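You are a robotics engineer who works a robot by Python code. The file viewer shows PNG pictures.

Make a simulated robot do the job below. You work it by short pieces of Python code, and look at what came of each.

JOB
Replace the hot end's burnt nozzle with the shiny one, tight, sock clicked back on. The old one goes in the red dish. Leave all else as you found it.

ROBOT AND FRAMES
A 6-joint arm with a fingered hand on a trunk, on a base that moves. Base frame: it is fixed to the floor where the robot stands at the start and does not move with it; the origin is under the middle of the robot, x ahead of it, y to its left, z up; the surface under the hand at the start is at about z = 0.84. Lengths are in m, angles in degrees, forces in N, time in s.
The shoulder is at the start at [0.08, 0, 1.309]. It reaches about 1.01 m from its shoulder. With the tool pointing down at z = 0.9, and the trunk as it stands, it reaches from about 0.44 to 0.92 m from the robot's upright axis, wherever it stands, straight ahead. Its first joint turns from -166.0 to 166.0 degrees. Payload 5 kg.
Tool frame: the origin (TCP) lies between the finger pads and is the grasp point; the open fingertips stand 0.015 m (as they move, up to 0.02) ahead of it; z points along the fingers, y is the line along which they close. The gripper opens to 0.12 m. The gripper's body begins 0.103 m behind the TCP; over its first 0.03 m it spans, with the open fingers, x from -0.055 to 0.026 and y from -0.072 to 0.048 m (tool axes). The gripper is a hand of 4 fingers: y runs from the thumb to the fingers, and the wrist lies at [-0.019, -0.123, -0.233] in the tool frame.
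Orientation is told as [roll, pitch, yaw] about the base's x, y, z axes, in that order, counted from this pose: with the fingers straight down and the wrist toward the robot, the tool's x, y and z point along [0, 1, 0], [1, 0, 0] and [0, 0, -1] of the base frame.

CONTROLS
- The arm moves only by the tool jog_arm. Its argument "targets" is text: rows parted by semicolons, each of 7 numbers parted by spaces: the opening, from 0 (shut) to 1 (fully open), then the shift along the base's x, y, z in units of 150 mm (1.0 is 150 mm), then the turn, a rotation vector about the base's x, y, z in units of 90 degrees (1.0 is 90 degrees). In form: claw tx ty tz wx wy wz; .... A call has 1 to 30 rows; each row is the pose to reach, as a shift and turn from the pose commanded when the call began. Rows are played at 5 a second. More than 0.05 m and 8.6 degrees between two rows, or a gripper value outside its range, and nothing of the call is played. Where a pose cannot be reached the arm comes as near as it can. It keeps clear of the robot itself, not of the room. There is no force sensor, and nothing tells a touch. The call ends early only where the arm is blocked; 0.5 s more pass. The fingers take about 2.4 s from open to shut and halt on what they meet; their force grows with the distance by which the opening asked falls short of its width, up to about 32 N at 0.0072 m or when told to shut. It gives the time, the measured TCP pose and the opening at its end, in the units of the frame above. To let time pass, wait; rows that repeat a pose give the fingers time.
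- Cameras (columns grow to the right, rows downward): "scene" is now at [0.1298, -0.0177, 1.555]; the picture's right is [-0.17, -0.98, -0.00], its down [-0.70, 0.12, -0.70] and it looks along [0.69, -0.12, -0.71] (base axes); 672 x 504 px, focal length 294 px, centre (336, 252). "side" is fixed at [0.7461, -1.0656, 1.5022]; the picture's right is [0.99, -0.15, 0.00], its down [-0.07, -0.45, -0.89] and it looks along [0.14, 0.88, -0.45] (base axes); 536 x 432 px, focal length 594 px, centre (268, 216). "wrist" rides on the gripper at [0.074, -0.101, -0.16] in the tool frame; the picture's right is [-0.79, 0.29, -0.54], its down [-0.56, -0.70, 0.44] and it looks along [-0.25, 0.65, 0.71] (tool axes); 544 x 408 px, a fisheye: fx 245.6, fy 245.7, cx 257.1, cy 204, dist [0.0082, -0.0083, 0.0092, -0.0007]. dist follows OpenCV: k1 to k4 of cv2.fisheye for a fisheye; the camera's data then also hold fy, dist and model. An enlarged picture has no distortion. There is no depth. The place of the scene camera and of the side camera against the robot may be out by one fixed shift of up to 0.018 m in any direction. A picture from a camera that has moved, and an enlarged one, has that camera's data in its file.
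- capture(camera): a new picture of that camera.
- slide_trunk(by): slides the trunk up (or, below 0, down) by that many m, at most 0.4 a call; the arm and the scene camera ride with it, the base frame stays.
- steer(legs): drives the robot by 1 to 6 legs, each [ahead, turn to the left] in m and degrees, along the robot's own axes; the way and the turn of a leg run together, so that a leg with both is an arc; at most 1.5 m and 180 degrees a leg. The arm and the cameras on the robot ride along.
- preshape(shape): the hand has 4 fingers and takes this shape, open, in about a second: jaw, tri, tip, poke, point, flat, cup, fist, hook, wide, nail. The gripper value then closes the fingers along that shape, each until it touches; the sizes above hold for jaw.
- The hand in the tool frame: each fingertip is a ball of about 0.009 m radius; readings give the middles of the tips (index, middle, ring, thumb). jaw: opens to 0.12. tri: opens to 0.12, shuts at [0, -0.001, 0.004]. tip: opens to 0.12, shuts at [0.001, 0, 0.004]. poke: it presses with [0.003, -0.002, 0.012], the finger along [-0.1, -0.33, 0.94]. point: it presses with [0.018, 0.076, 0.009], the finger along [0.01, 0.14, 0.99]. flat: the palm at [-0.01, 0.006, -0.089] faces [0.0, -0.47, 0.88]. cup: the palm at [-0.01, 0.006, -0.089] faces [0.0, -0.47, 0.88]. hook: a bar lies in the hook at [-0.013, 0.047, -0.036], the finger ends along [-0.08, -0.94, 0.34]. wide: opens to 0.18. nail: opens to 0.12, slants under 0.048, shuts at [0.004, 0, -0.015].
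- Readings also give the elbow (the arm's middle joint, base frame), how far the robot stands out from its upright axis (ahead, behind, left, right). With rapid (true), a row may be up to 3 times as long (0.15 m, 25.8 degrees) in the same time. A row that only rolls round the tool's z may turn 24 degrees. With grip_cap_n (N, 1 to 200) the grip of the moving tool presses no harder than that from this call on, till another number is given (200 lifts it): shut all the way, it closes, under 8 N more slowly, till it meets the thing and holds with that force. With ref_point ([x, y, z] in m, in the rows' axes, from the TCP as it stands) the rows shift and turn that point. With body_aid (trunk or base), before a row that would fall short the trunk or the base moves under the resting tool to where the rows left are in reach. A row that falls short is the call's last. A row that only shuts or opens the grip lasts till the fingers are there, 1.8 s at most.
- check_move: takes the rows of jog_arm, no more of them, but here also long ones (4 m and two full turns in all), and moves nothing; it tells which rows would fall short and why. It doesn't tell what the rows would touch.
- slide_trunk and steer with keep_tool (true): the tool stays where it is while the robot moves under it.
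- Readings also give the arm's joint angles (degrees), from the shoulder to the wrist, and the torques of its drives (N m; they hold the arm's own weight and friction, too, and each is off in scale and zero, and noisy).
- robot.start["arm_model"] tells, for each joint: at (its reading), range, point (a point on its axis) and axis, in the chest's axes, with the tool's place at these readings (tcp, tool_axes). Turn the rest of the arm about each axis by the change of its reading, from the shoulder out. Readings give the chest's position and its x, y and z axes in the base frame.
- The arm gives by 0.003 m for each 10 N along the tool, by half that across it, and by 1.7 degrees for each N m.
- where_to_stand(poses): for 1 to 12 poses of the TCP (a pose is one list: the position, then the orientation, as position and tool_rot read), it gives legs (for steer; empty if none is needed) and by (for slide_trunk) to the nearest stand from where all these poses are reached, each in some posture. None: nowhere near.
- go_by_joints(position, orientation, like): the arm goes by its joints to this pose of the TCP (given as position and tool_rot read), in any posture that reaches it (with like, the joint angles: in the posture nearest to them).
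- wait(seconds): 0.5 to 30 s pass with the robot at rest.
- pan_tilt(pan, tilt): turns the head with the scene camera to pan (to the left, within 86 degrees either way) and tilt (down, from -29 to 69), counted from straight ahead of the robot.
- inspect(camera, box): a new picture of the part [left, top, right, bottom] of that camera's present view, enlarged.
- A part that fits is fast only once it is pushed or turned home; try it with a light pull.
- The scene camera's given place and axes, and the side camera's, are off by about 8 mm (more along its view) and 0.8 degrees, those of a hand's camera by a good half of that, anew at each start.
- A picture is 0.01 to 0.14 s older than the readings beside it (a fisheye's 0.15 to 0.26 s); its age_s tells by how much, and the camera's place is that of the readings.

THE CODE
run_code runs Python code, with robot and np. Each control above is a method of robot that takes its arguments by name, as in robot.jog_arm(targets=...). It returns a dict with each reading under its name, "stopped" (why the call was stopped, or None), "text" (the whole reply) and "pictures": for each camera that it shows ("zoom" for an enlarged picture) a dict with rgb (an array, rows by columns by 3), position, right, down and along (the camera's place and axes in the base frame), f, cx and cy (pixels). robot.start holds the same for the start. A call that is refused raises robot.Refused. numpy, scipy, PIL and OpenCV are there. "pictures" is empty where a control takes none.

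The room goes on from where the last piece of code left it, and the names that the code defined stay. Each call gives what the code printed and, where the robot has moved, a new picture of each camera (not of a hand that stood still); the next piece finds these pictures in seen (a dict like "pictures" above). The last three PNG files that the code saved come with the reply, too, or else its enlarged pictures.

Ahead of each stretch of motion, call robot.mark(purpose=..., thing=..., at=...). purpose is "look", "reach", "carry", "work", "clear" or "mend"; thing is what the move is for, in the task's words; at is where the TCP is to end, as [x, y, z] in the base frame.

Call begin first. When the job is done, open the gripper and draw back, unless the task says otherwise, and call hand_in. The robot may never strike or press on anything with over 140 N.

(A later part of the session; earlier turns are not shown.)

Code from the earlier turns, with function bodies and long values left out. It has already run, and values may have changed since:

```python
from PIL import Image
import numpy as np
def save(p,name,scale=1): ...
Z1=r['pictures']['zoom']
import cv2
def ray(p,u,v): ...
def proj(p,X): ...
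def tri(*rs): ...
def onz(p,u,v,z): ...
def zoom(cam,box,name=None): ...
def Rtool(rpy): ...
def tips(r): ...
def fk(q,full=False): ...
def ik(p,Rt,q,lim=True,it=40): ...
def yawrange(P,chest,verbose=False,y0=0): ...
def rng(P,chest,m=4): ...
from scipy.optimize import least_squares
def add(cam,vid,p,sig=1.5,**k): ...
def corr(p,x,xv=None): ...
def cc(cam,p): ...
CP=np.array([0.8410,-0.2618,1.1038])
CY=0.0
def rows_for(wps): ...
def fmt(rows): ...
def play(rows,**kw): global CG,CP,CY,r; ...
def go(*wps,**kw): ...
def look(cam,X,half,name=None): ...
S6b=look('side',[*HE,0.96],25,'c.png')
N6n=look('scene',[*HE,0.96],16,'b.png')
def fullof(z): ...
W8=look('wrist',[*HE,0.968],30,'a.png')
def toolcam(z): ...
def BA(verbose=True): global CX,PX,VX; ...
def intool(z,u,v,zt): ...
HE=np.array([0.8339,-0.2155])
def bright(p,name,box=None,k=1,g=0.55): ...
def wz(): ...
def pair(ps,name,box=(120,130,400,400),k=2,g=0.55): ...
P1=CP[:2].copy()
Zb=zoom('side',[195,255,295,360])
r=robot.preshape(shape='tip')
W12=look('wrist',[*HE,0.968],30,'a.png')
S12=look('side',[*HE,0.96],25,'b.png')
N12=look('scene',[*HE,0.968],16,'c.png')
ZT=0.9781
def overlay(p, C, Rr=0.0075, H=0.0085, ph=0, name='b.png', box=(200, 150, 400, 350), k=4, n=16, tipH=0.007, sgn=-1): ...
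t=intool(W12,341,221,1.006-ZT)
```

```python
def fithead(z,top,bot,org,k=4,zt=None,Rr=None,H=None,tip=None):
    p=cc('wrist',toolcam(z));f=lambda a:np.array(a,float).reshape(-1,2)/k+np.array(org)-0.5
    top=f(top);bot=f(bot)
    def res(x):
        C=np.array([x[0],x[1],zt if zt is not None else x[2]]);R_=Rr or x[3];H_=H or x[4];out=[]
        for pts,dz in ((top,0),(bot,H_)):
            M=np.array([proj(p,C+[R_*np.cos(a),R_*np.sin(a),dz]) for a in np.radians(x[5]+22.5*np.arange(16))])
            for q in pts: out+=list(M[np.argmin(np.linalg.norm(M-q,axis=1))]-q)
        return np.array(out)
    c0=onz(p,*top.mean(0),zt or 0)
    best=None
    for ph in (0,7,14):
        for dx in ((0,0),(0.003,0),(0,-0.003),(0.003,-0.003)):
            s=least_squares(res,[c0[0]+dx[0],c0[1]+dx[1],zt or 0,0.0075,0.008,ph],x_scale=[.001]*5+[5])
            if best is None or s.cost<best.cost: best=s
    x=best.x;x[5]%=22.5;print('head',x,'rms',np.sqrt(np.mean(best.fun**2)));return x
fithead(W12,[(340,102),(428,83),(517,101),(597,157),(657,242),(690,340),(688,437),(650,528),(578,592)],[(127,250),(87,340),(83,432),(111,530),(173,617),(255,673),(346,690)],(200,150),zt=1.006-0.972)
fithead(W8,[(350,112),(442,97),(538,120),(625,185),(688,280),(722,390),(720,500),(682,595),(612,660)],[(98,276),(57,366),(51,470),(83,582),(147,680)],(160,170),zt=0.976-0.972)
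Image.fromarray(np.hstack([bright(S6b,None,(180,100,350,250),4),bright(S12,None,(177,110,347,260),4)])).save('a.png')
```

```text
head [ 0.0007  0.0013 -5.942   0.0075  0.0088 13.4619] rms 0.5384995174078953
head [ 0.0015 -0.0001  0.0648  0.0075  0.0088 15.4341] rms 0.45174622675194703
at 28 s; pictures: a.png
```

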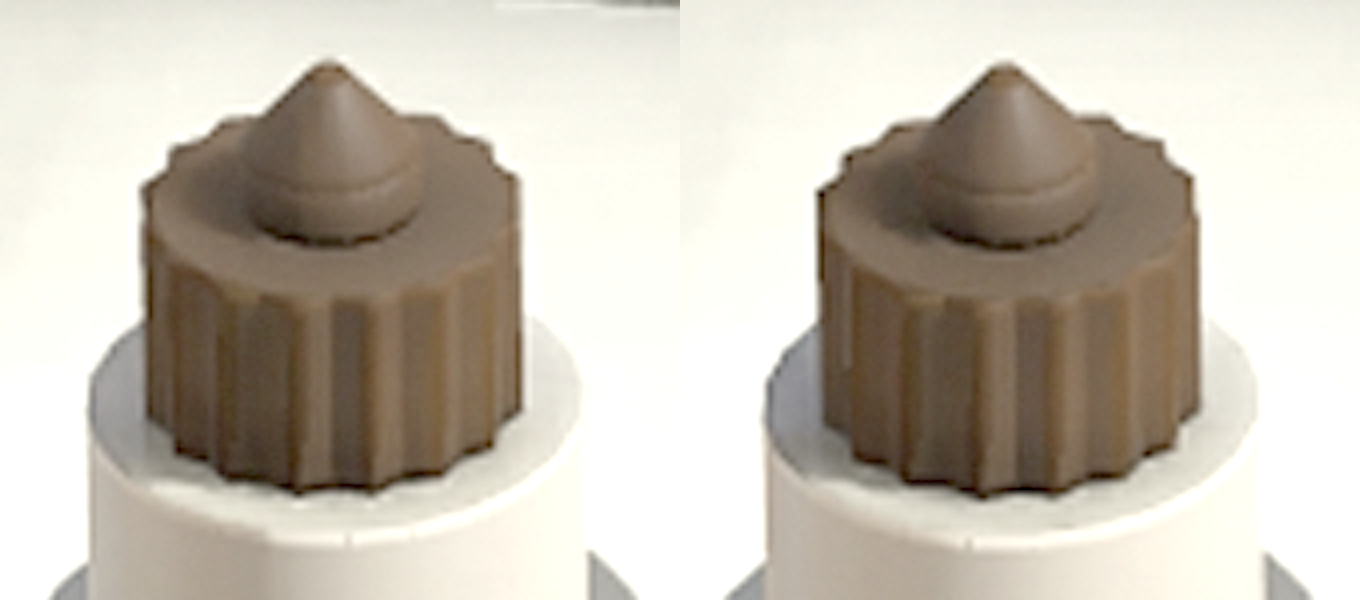

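```python
HE=np.array([0.8329,-0.2183])
robot.mark(purpose='reach',thing='burnt nozzle',at=[*HE,0.9742])
go(([*HE,0.995],-70,0.45,4),([*HE,0.9742],-70,0.2,4))
W13=wz();bright(W13,'a.png',None,2);S13=look('side',[*HE,0.96],25,'b.png');N13=look('scene',[*HE,0.968],16,'c.png')
pc=cc('wrist',toolcam(W13))
print([2*proj(pc,t) for t in (r['fingertips'][0],r['fingertips'][3],[0,0,0.9742-ZT])])
```

```text
t 29.7 cmd [ 0.8329 -0.2183  0.9742] -70.0 0.2 | read [0.8327, -0.2184, 0.9742] [-0.1, 0.0, -69.9] w 0.0267 d [-0.0002 -0.0001  0.    ]
   tips [[0.0008, 0.0211, 0.0045], [-0.012, -0.0051, -0.0562], [0.0001, -0.022, 0.0026]] tq [0.82, 21.11, -1.65, 8.82, -0.92, 1.11, 0.12] q [12.0, 25.1, 0.0, 92.2, -30.8, -94.5, 49.1] chest [0.1764, -0.0001, 1.4382]
[array([629.483 , 211.8965]), array([404.6307, 927.6188]), array([615.8903, 496.8822])]
at 30 s; pictures: scene, wrist, side, a.png, b.png, c.png
```

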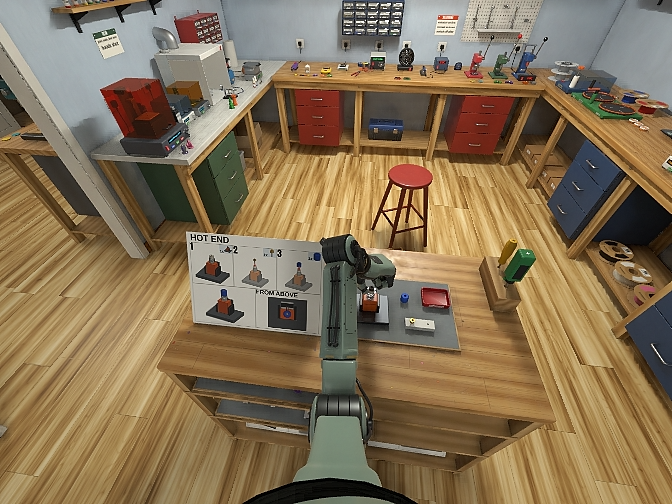

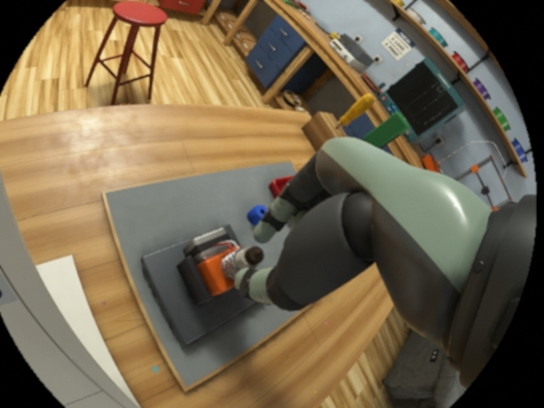

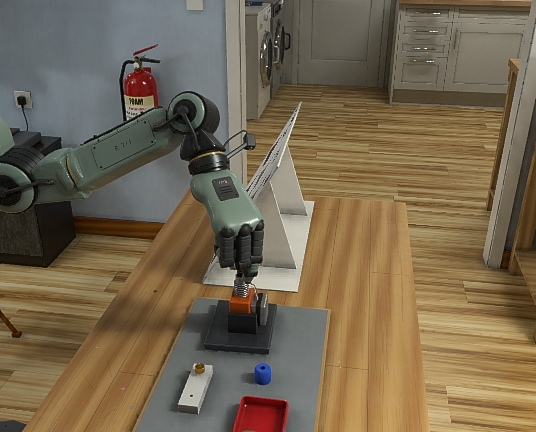

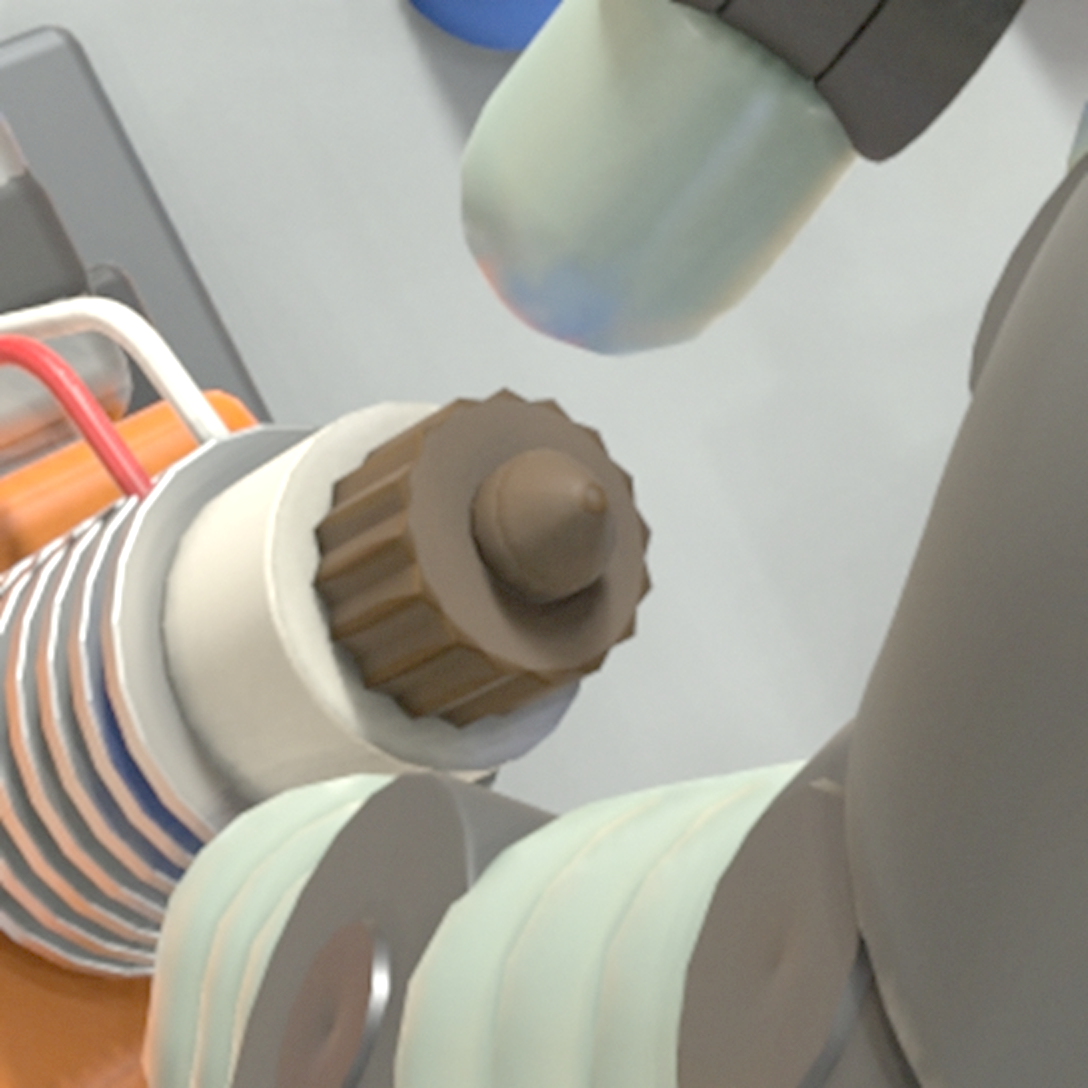

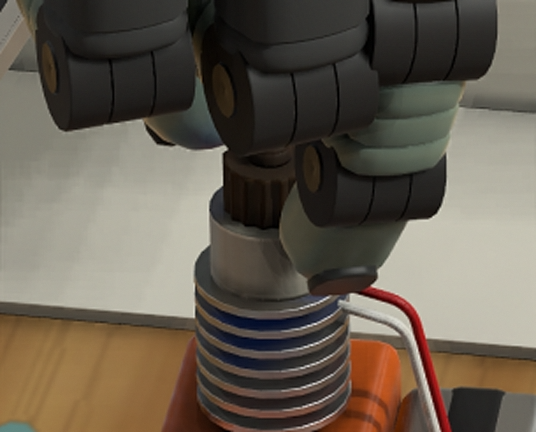

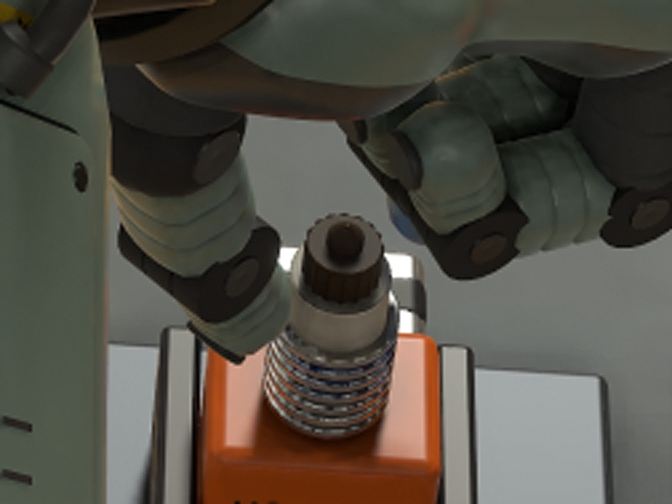

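```python
go((None,None,0.0,1),grip_cap_n=20)
Wa=wz()
robot.mark(purpose='work',thing='burnt nozzle',at=[*HE,0.9742])
go((None,-58,None,2))
Wb=wz();pair([Wa,Wb],'a.png',box=(100,60,420,400));S14=look('side',[*HE,0.96],25,'b.png');N14=look('scene',[*HE,0.968],16,'c.png')
```

```text
t 31.0 cmd [ 0.8329 -0.2183  0.9742] -70.0 0.0 | read [0.833, -0.2183, 0.9741] [0.2, -0.1, -69.7] w 0.0175 d [ 0.0001  0.     -0.0001]
   tips [[0.0019, 0.0139, 0.0048], [-0.011, -0.0041, -0.0635], [-0.0002, -0.0141, 0.0019]] tq [0.66, 20.41, 0.26, 10.05, -0.9, 0.64, 0.09] q [12.0, 25.1, 0.0, 92.1, -30.8, -94.5, 49.1] chest [0.1764, -0.0, 1.4382]
t 31.8 cmd [ 0.8329 -0.2183  0.9742] -58.0 0.0 | read [0.8319, -0.2193, 0.9755] [-0.2, 0.1, -58.1] w 0.0168 d [-0.001  -0.001   0.0013]
   tips [[0.0019, 0.0139, 0.0048], [-0.0108, -0.0026, -0.0686], [0.0018, -0.0135, 0.0014]] tq [-0.09, 19.14, -0.24, 9.6, -0.24, 1.01, 0.2] q [14.1, 23.0, 0.0, 95.6, -24.8, -90.3, 37.4] chest [0.1763, 0.0002, 1.4386]
at 32 s; pictures: scene, wrist, side, a.png, b.png, c.png
```

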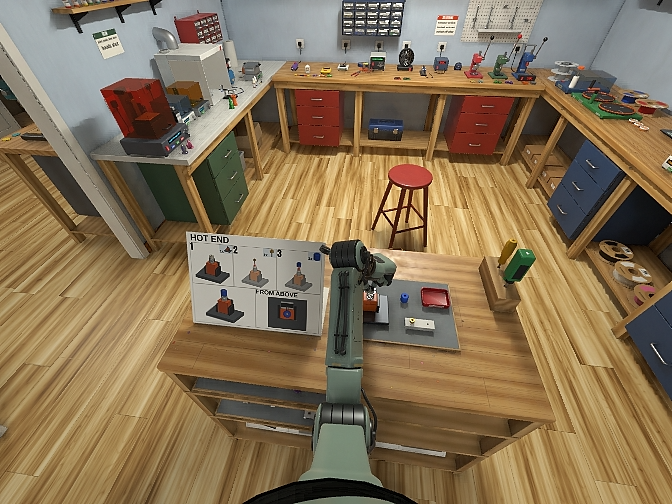

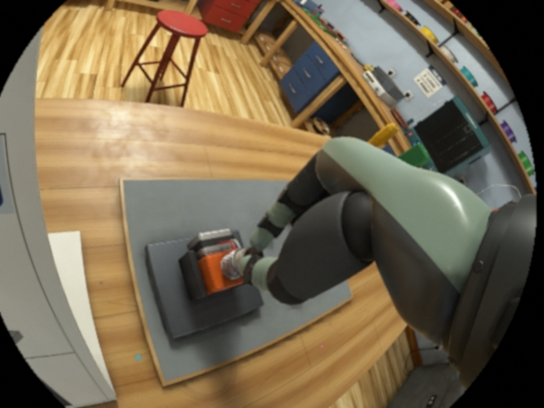

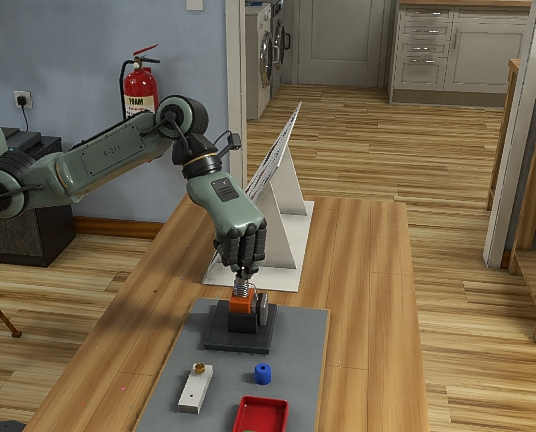

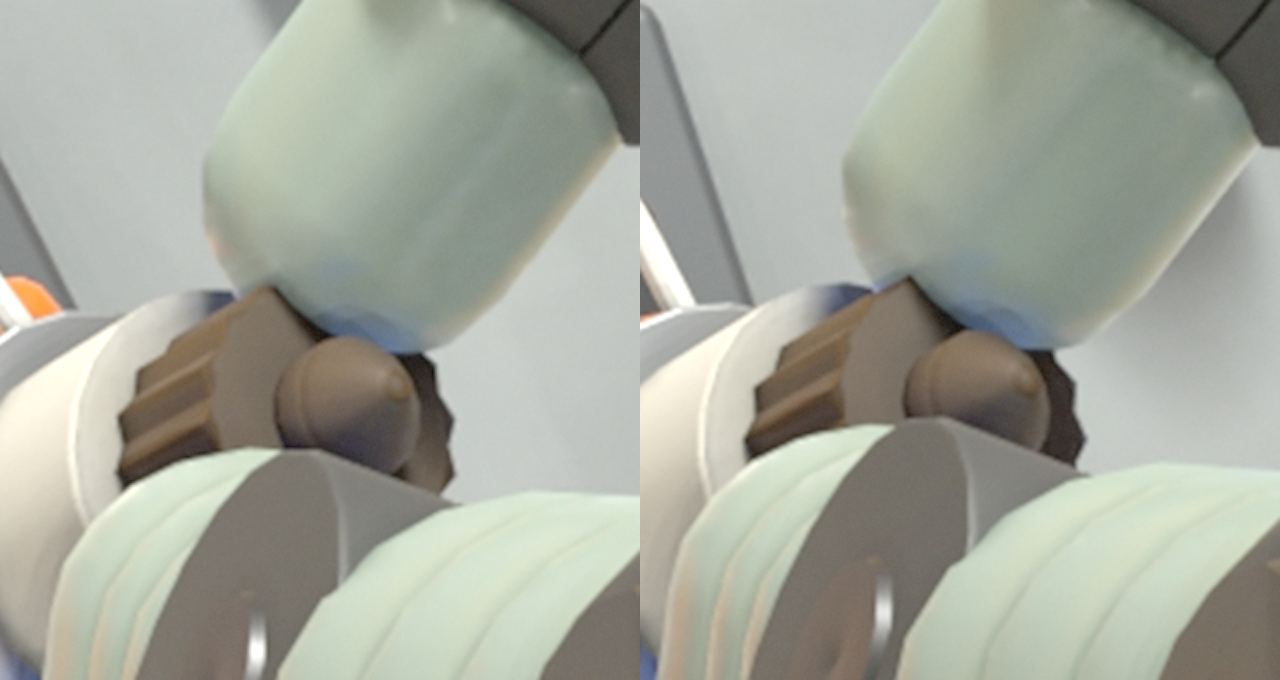

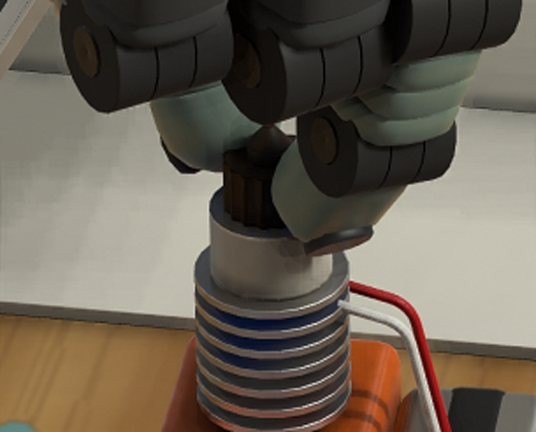

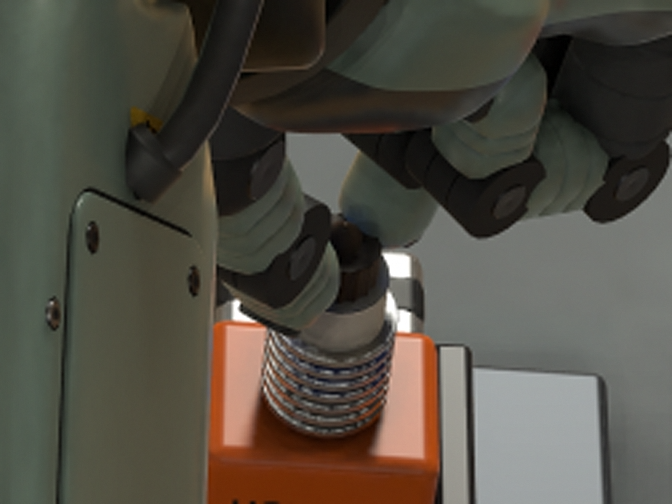

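```python
def drawtips(p,cam,r,name,k=2,idx=(0,3),P=None,rad=0.0083):
    pc=cc(cam,p);im=bright(p,None,None,k,0.6).copy()
    T=(CP if P is None else P)+np.array(r['fingertips'])@Rtool([0,0,CY]).T
    for i in idx:
        u=proj(pc,T[i]);dd=(T[i]-pc['position'])@pc['along']
        cv2.circle(im,(int(u[0]*k),int(u[1]*k)),int(k*rad*p['f']/dd),(255,0,0),1);cv2.circle(im,(int(u[0]*k),int(u[1]*k)),2,(255,0,0),-1)
    for z,R_ in ((0.972,0.0075),(0.963,0.0075),(0.963,0.0097)):
        for a in np.radians(np.arange(0,360,10)):
            u=proj(pc,[HE[0]+R_*np.cos(a),HE[1]+R_*np.sin(a),z]);cv2.circle(im,(int(u[0]*k),int(u[1]*k)),1,(0,0,255),-1)
    Image.fromarray(im).save(name)
drawtips(S14,'side',r,'a.png');drawtips(N14,'scene',r,'b.png')
S14b=zoom('side',[200,190,290,290],'c.png')
```

```text
at 32 s; pictures: a.png, b.png, c.png
```

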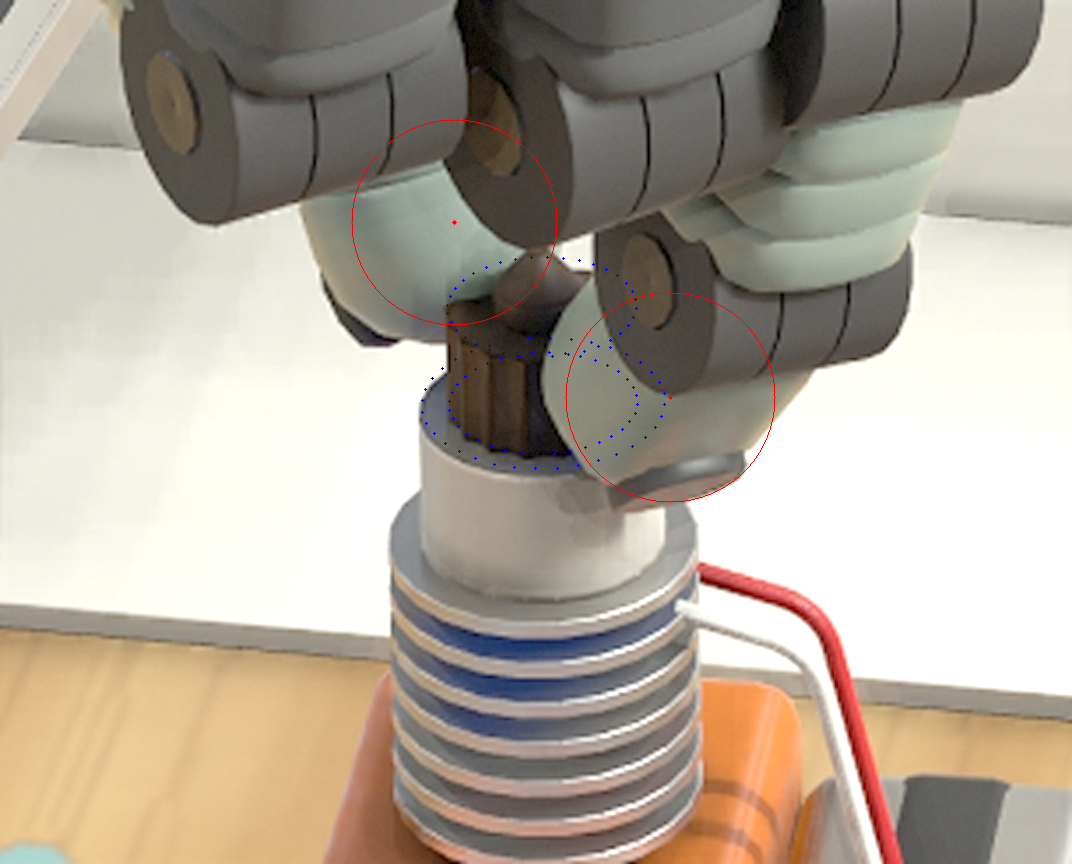

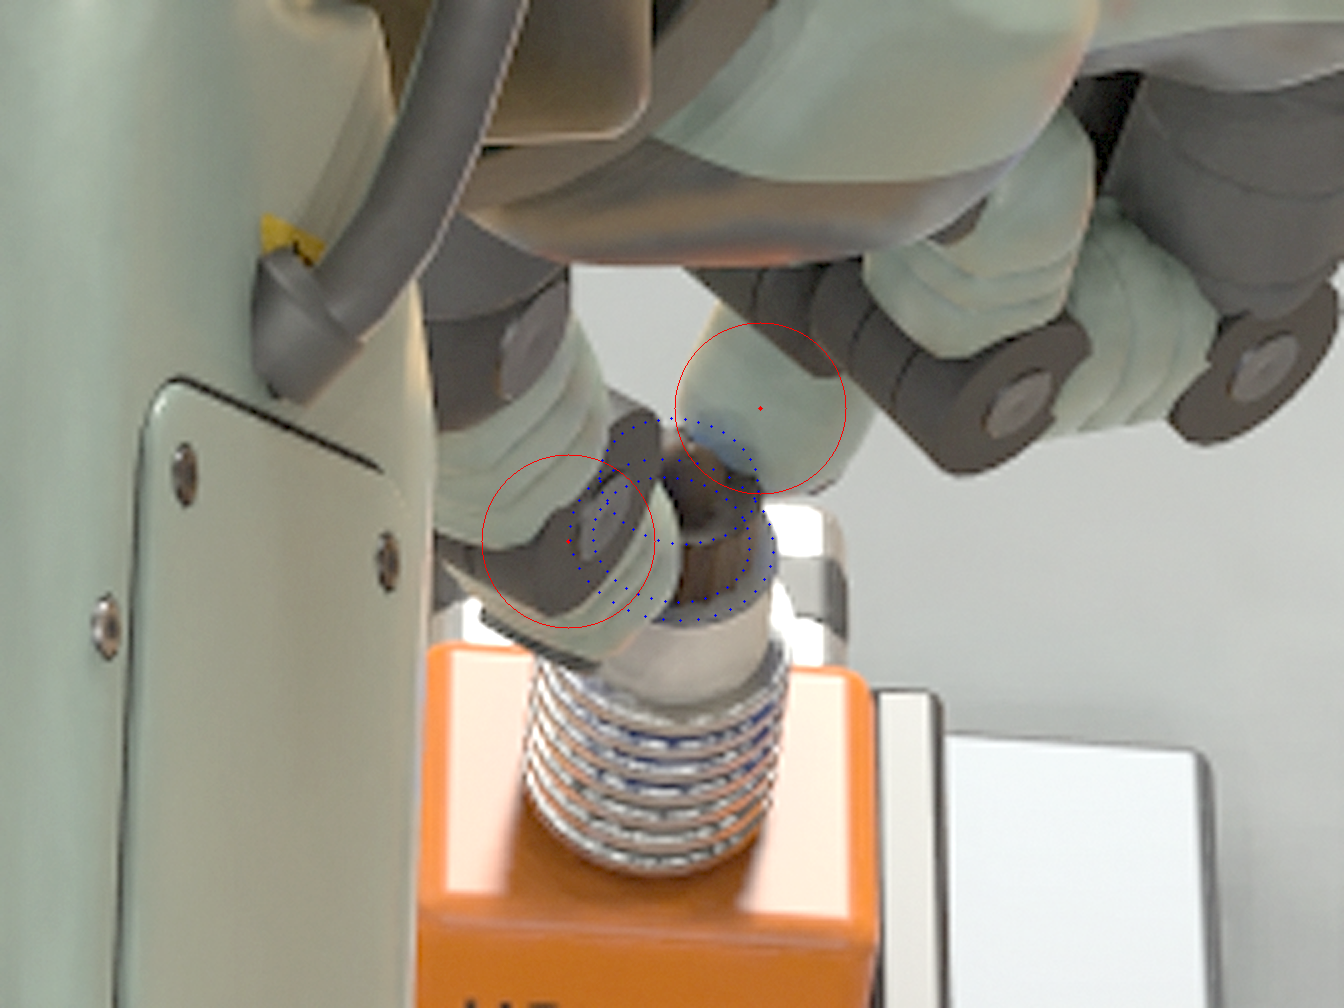

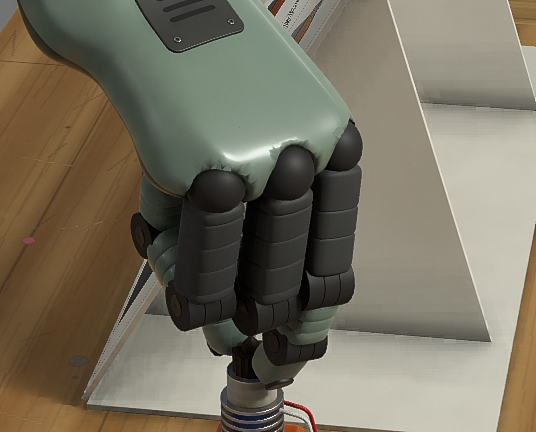

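```python
robot.mark(purpose='mend',thing='burnt nozzle',at=[*HE,0.9729])
go((None,None,0.19,1),([*HE,0.9729],-68,0.19,2))
W15=wz()
go((None,None,0.05,1),grip_cap_n=200)
Wa=wz()
robot.mark(purpose='work',thing='burnt nozzle',at=[*HE,0.9729])
go((None,-53,None,3))
Wb=wz();pair([W15,Wa,Wb],'a.png',box=(100,60,400,400));S15=look('side',[*HE,0.96],25);drawtips(S15,'side',r,'b.png')
```

```text
t 33.3 cmd [ 0.8329 -0.2183  0.9729] -68.0 0.19 | read [0.8337, -0.2186, 0.9721] [0.0, 0.1, -67.9] w 0.0203 d [ 0.0008 -0.0003 -0.0008]
   tips [[0.0018, 0.0171, 0.0043], [-0.0113, -0.0032, -0.0679], [0.0018, -0.0156, 0.002]] tq [1.19, 20.17, -1.15, 10.73, -0.79, 0.78, 0.1] q [12.3, 24.7, 0.0, 92.6, -29.7, -93.7, 47.4] chest [0.1766, 0.0003, 1.4384]
t 34.0 cmd [ 0.8329 -0.2183  0.9729] -68.0 0.05 | read [0.8323, -0.2184, 0.9723] [0.0, 0.2, -67.9] w 0.0155 d [-0.0006 -0.0001 -0.0006]
   tips [[0.0018, 0.0171, 0.0043], [-0.0114, -0.0045, -0.056], [0.0, -0.0128, 0.0045]] tq [1.68, 20.9, 0.07, 9.88, -1.03, 1.32, 0.23] q [12.3, 24.6, 0.0, 92.6, -29.7, -93.7, 47.2] chest [0.1764, 0.0006, 1.4384]
t 35.1 cmd [ 0.8329 -0.2183  0.9729] -53.0 0.05 | read [0.8318, -0.2188, 0.9721] [-0.5, 0.0, -53.0] w 0.0126 d [-0.0011 -0.0005 -0.0008]
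   tips [[0.0033, 0.0156, 0.0042], [-0.0116, -0.0046, -0.0688], [0.0028, -0.0121, 0.0023]] tq [0.91, 22.02, -0.37, 10.85, -0.72, 2.29, 0.29] q [15.0, 22.0, 0.0, 96.8, -22.1, -88.3, 32.5] chest [0.1763, 0.0004, 1.4384]
at 35 s; pictures: scene, wrist, side, a.png, b.png
```

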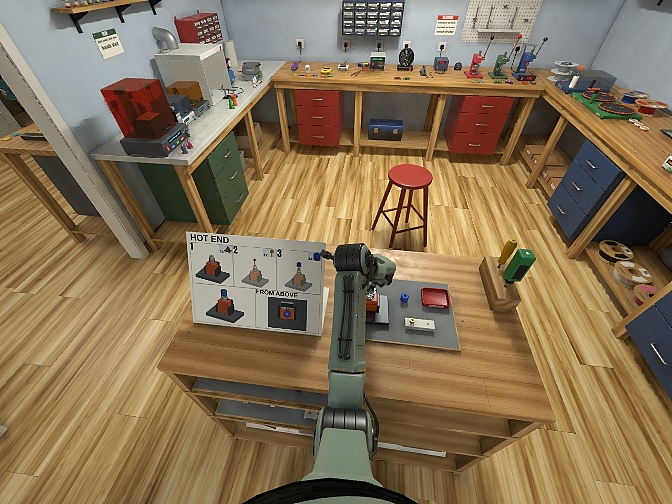

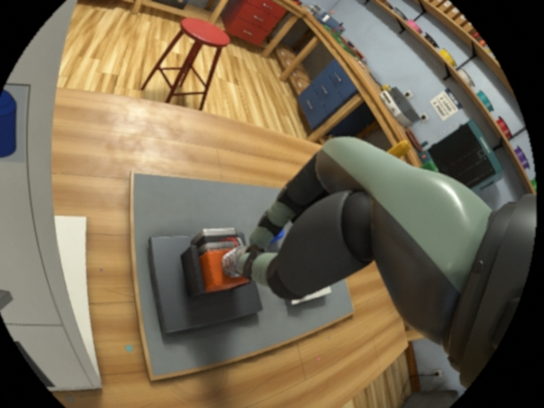

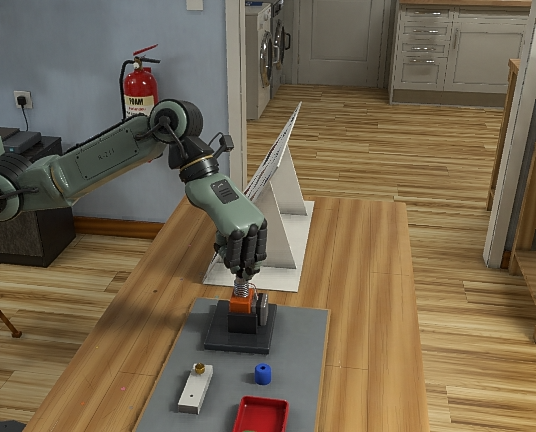

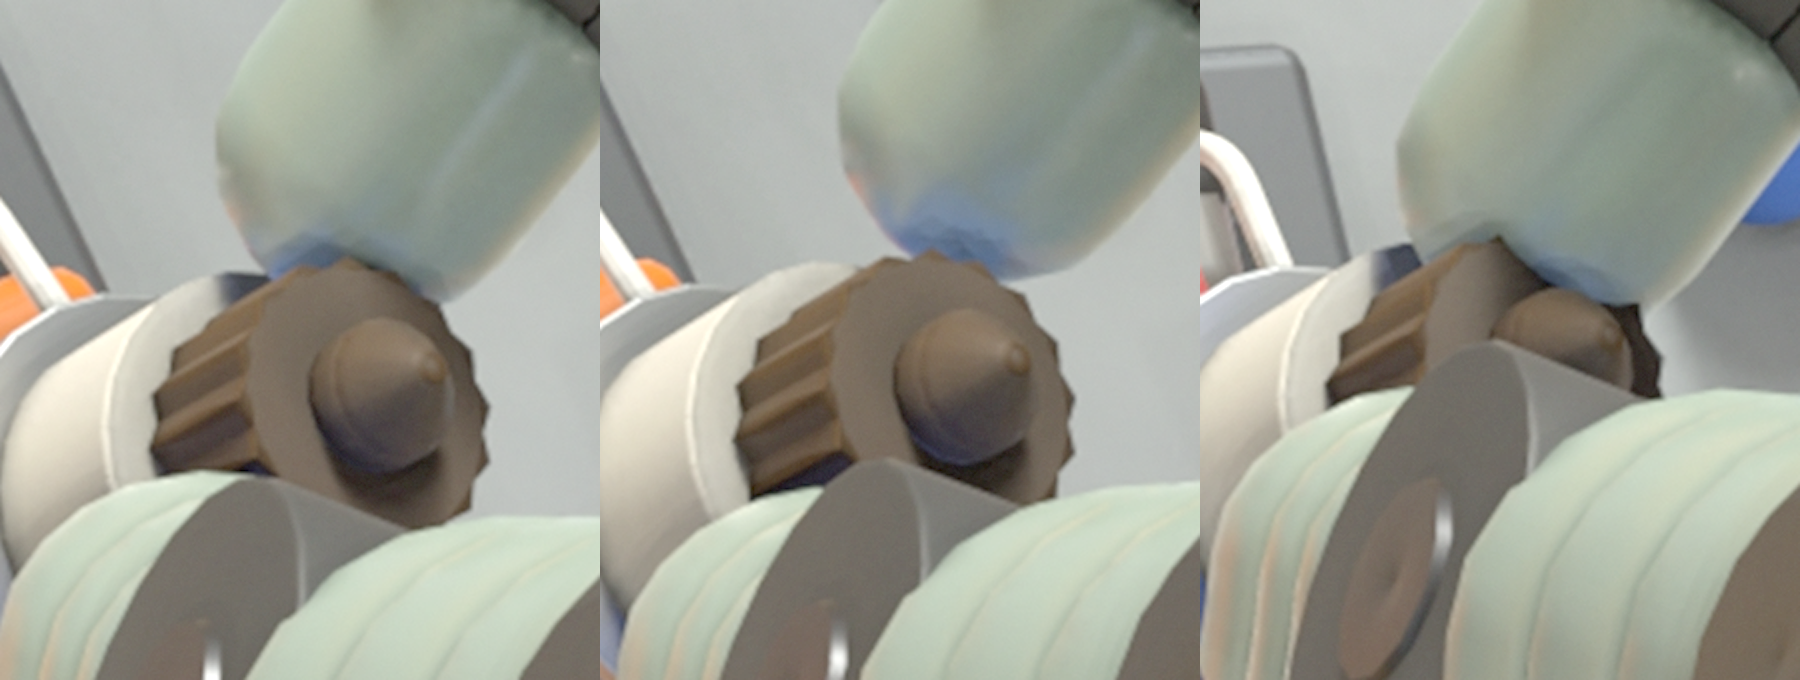

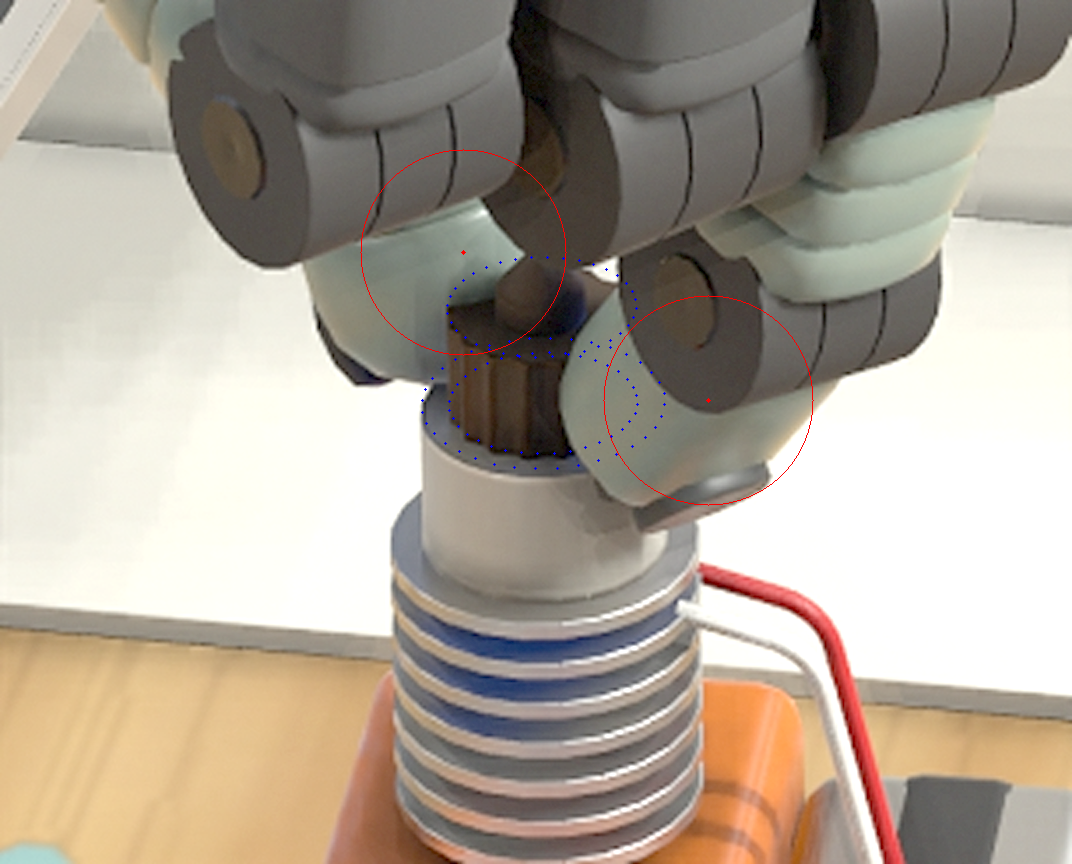

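```python
Wa=wz()
go((None,-42,None,3))
Wc=wz();pair([Wb,Wa,Wc],'a.png',box=(100,60,400,400));S16=look('side',[*HE,0.96],25);drawtips(S16,'side',r,'b.png')
Image.fromarray(np.hstack([bright(s,None,(190,110,350,260),4) for s in (S14,S15,S16)])).save('c.png')
```

```text
t 36.1 cmd [ 0.8329 -0.2183  0.9729] -42.0 0.05 | read [0.8339, -0.216, 0.9723] [-0.1, -0.2, -41.9] w 0.0123 d [ 0.001   0.0023 -0.0006]
   tips [[0.005, 0.0112, 0.0032], [-0.0107, -0.0029, -0.0697], [-0.0001, -0.011, 0.0028]] tq [4.59, 21.37, -0.74, 11.55, -2.29, 1.56, 0.01] q [17.4, 20.8, 0.0, 98.7, -14.6, -85.0, 21.2] chest [0.1768, 0.0009, 1.4393]
at 36 s; pictures: scene, wrist, side, a.png, b.png, c.png
```

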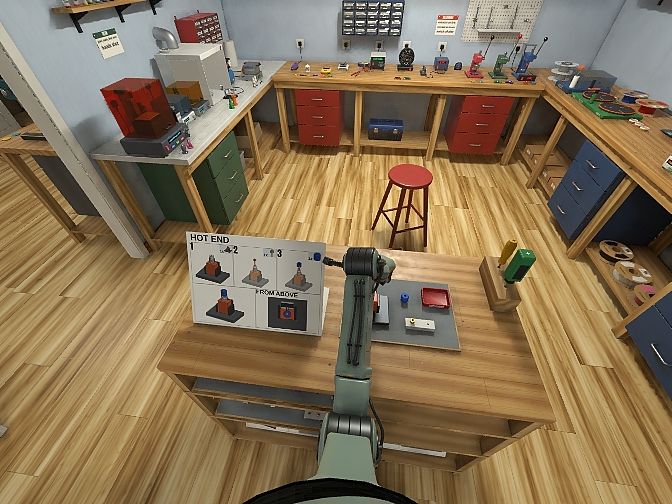

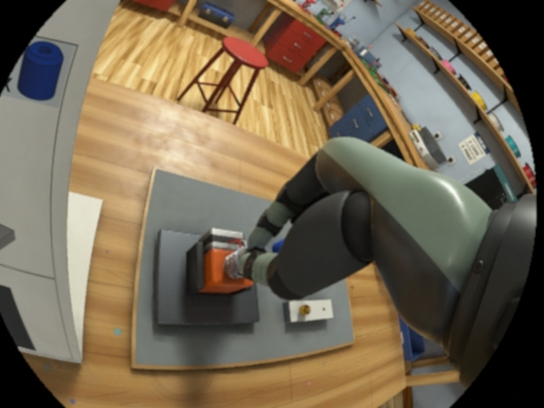

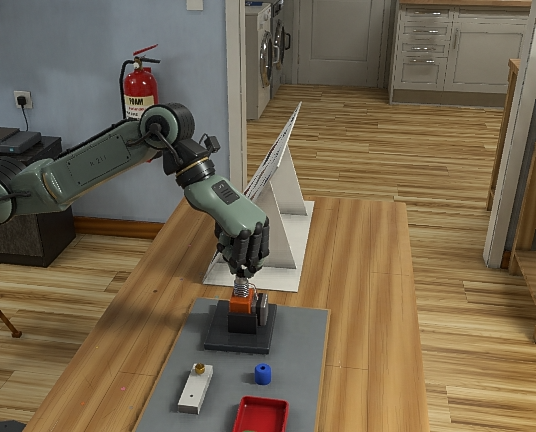

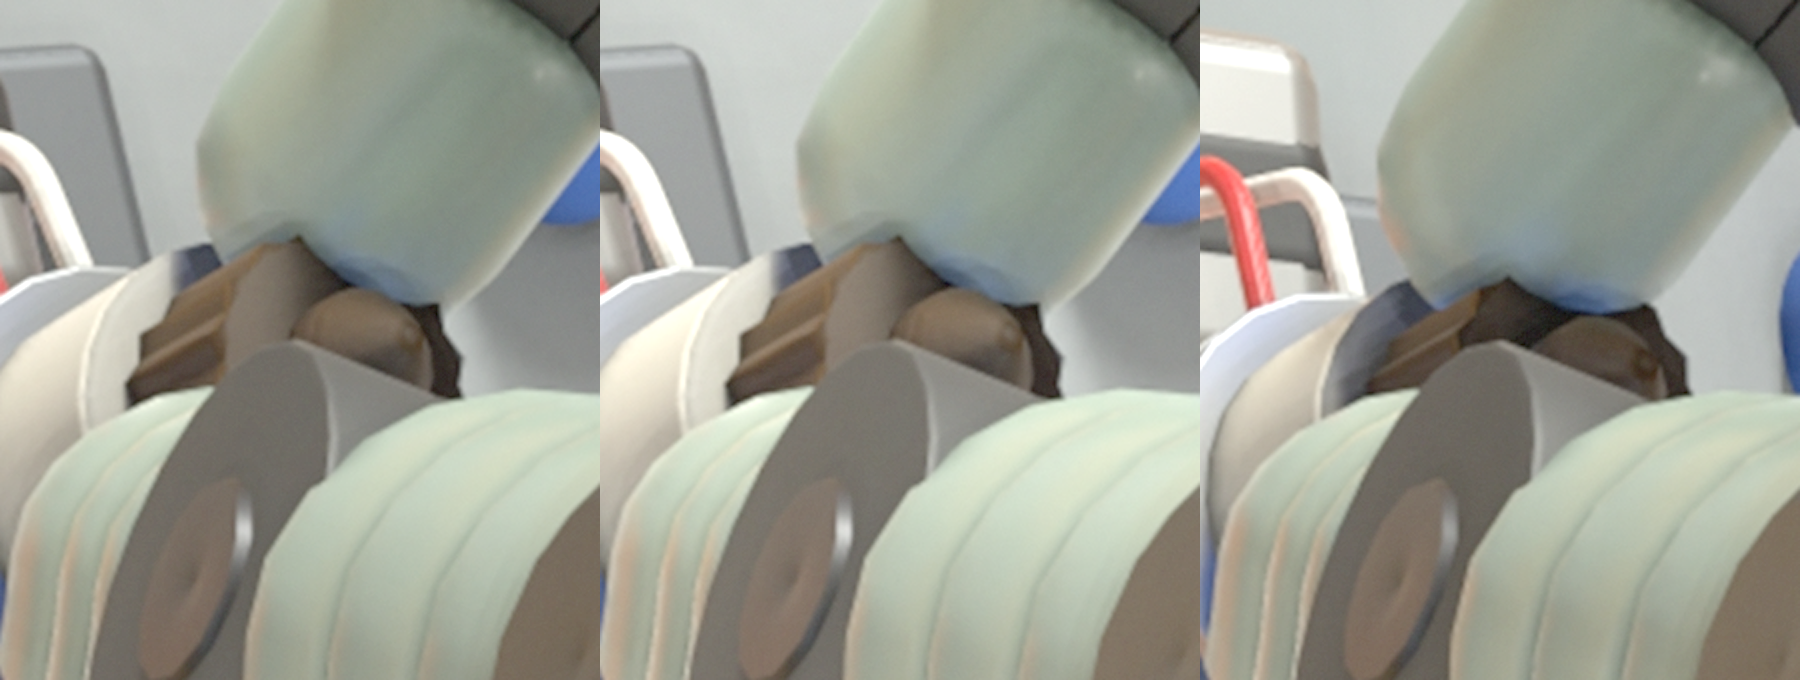

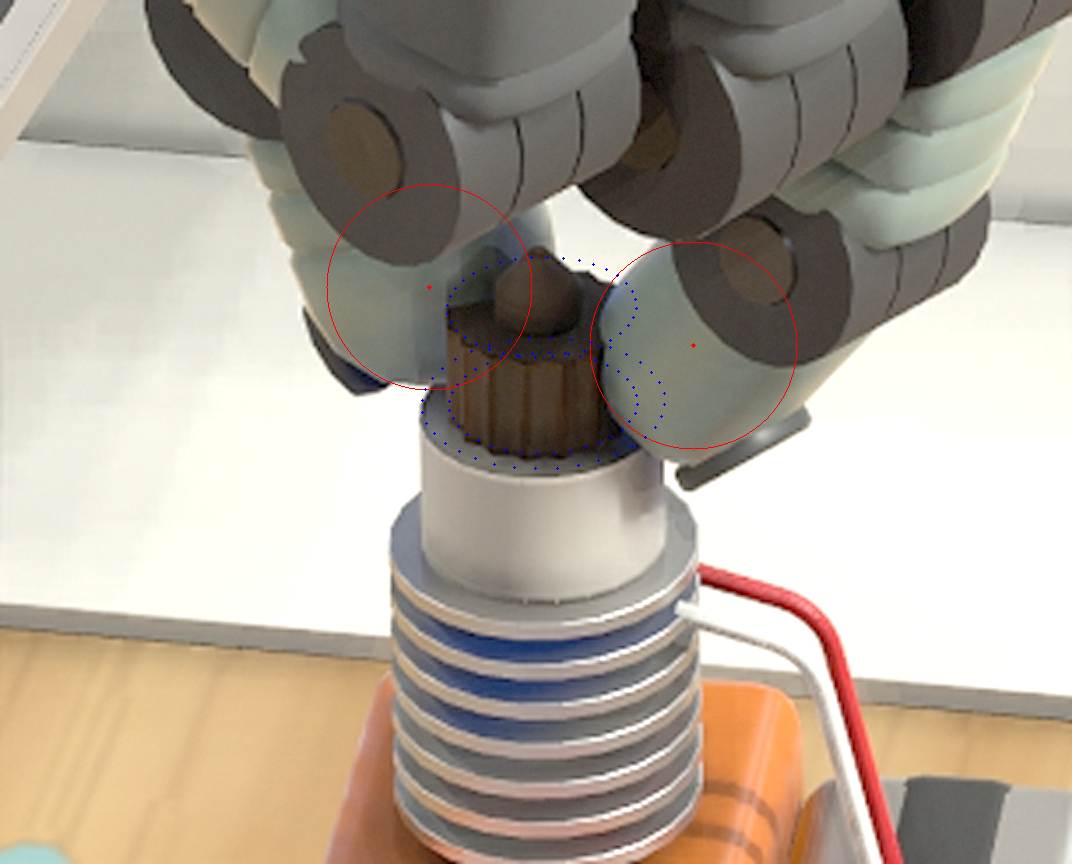

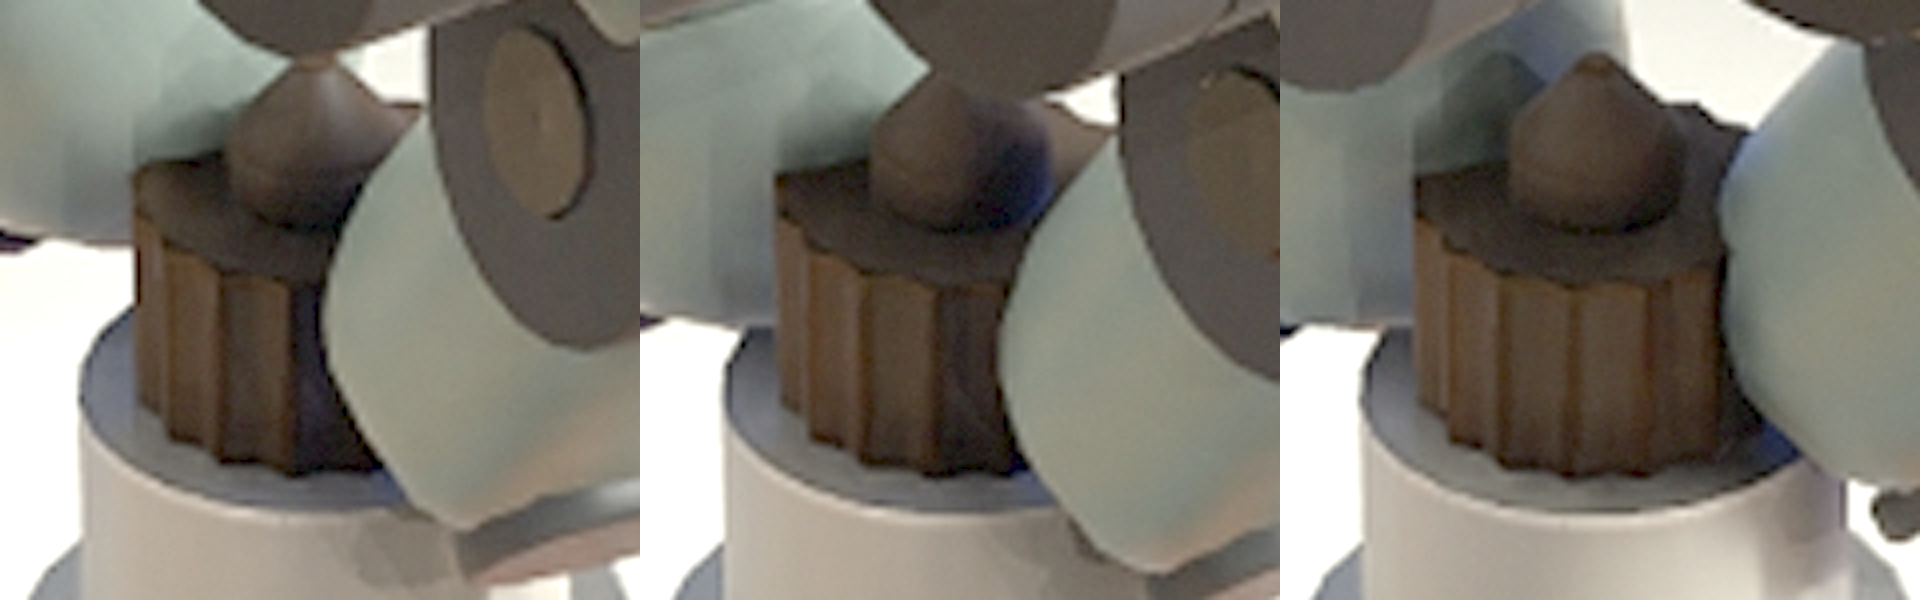

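```python
Wd=wz()
print('diff',np.abs(Wd['rgb'].astype(float)-Wc['rgb']).mean())
r=robot.wait(seconds=0.6);print(r['text'])
We=wz()
go((None,None,0.22,1),(None,None,0.22,3))
Wf=wz();pair([Wc,We,Wf],'a.png',box=(100,60,400,400));S17=look('side',[*HE,0.96],25)
Image.fromarray(np.hstack([bright(s,None,(190,110,350,260),4) for s in (S13,S16,S17)])).save('c.png')
```

```text
diff 1.0703631866349481
time_s: 36.7
position: [0.8358, -0.2149, 0.9727]
tool_rot: [-0.1, -0.2, -41.6]
width: 0.0121
shape: tip
fingertips: [[0.0024, 0.0104, 0.0029], [-0.0107, -0.0029, -0.0697], [-0.0326, -0.0049, -0.0779], [-0.001, -0.0111, 0.0022]]
joint angles: [17.4, 20.8, 0.0, 98.6, -14.5, -84.9, 21.1]
joint torques: [6.24, 20.35, -0.25, 10.2, -2.2, 1.26, -0.06]
elbow: [0.4279, -0.0536, 1.0741]
trunk travel left (down, up): [-0.718, 0.122]
robot x, y, heading: [0.174, 0.0013, -0.0]
stands out: [0.711, 0.296, 0.338, 0.338]
chest position: [0.1784, 0.0017, 1.4381]
chest axes: [[1.0, 0.0004, -0.0008], [-0.0004, 1.0, -0.0008], [0.0008, 0.0008, 1.0]]
head pan, tilt: [-10.0, 45.2]
t 38.5 cmd [ 0.8329 -0.2183  0.9729] -42.0 0.22 | read [0.833, -0.2181, 0.9734] [-0.1, -0.2, -42.0] w 0.0282 d [0.0001 0.0002 0.0005]
   tips [[0.001, 0.0233, 0.0046], [-0.0121, -0.0052, -0.0557], [0.0002, -0.0235, 0.0035]] tq [0.48, 19.96, -0.32, 9.59, -0.29, 1.28, 0.34] q [17.6, 20.9, 0.0, 98.7, -14.6, -85.2, 21.1] chest [0.1767, 0.0002, 1.4389]
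at 39 s; pictures: scene, wrist, side, a.png, c.png
```

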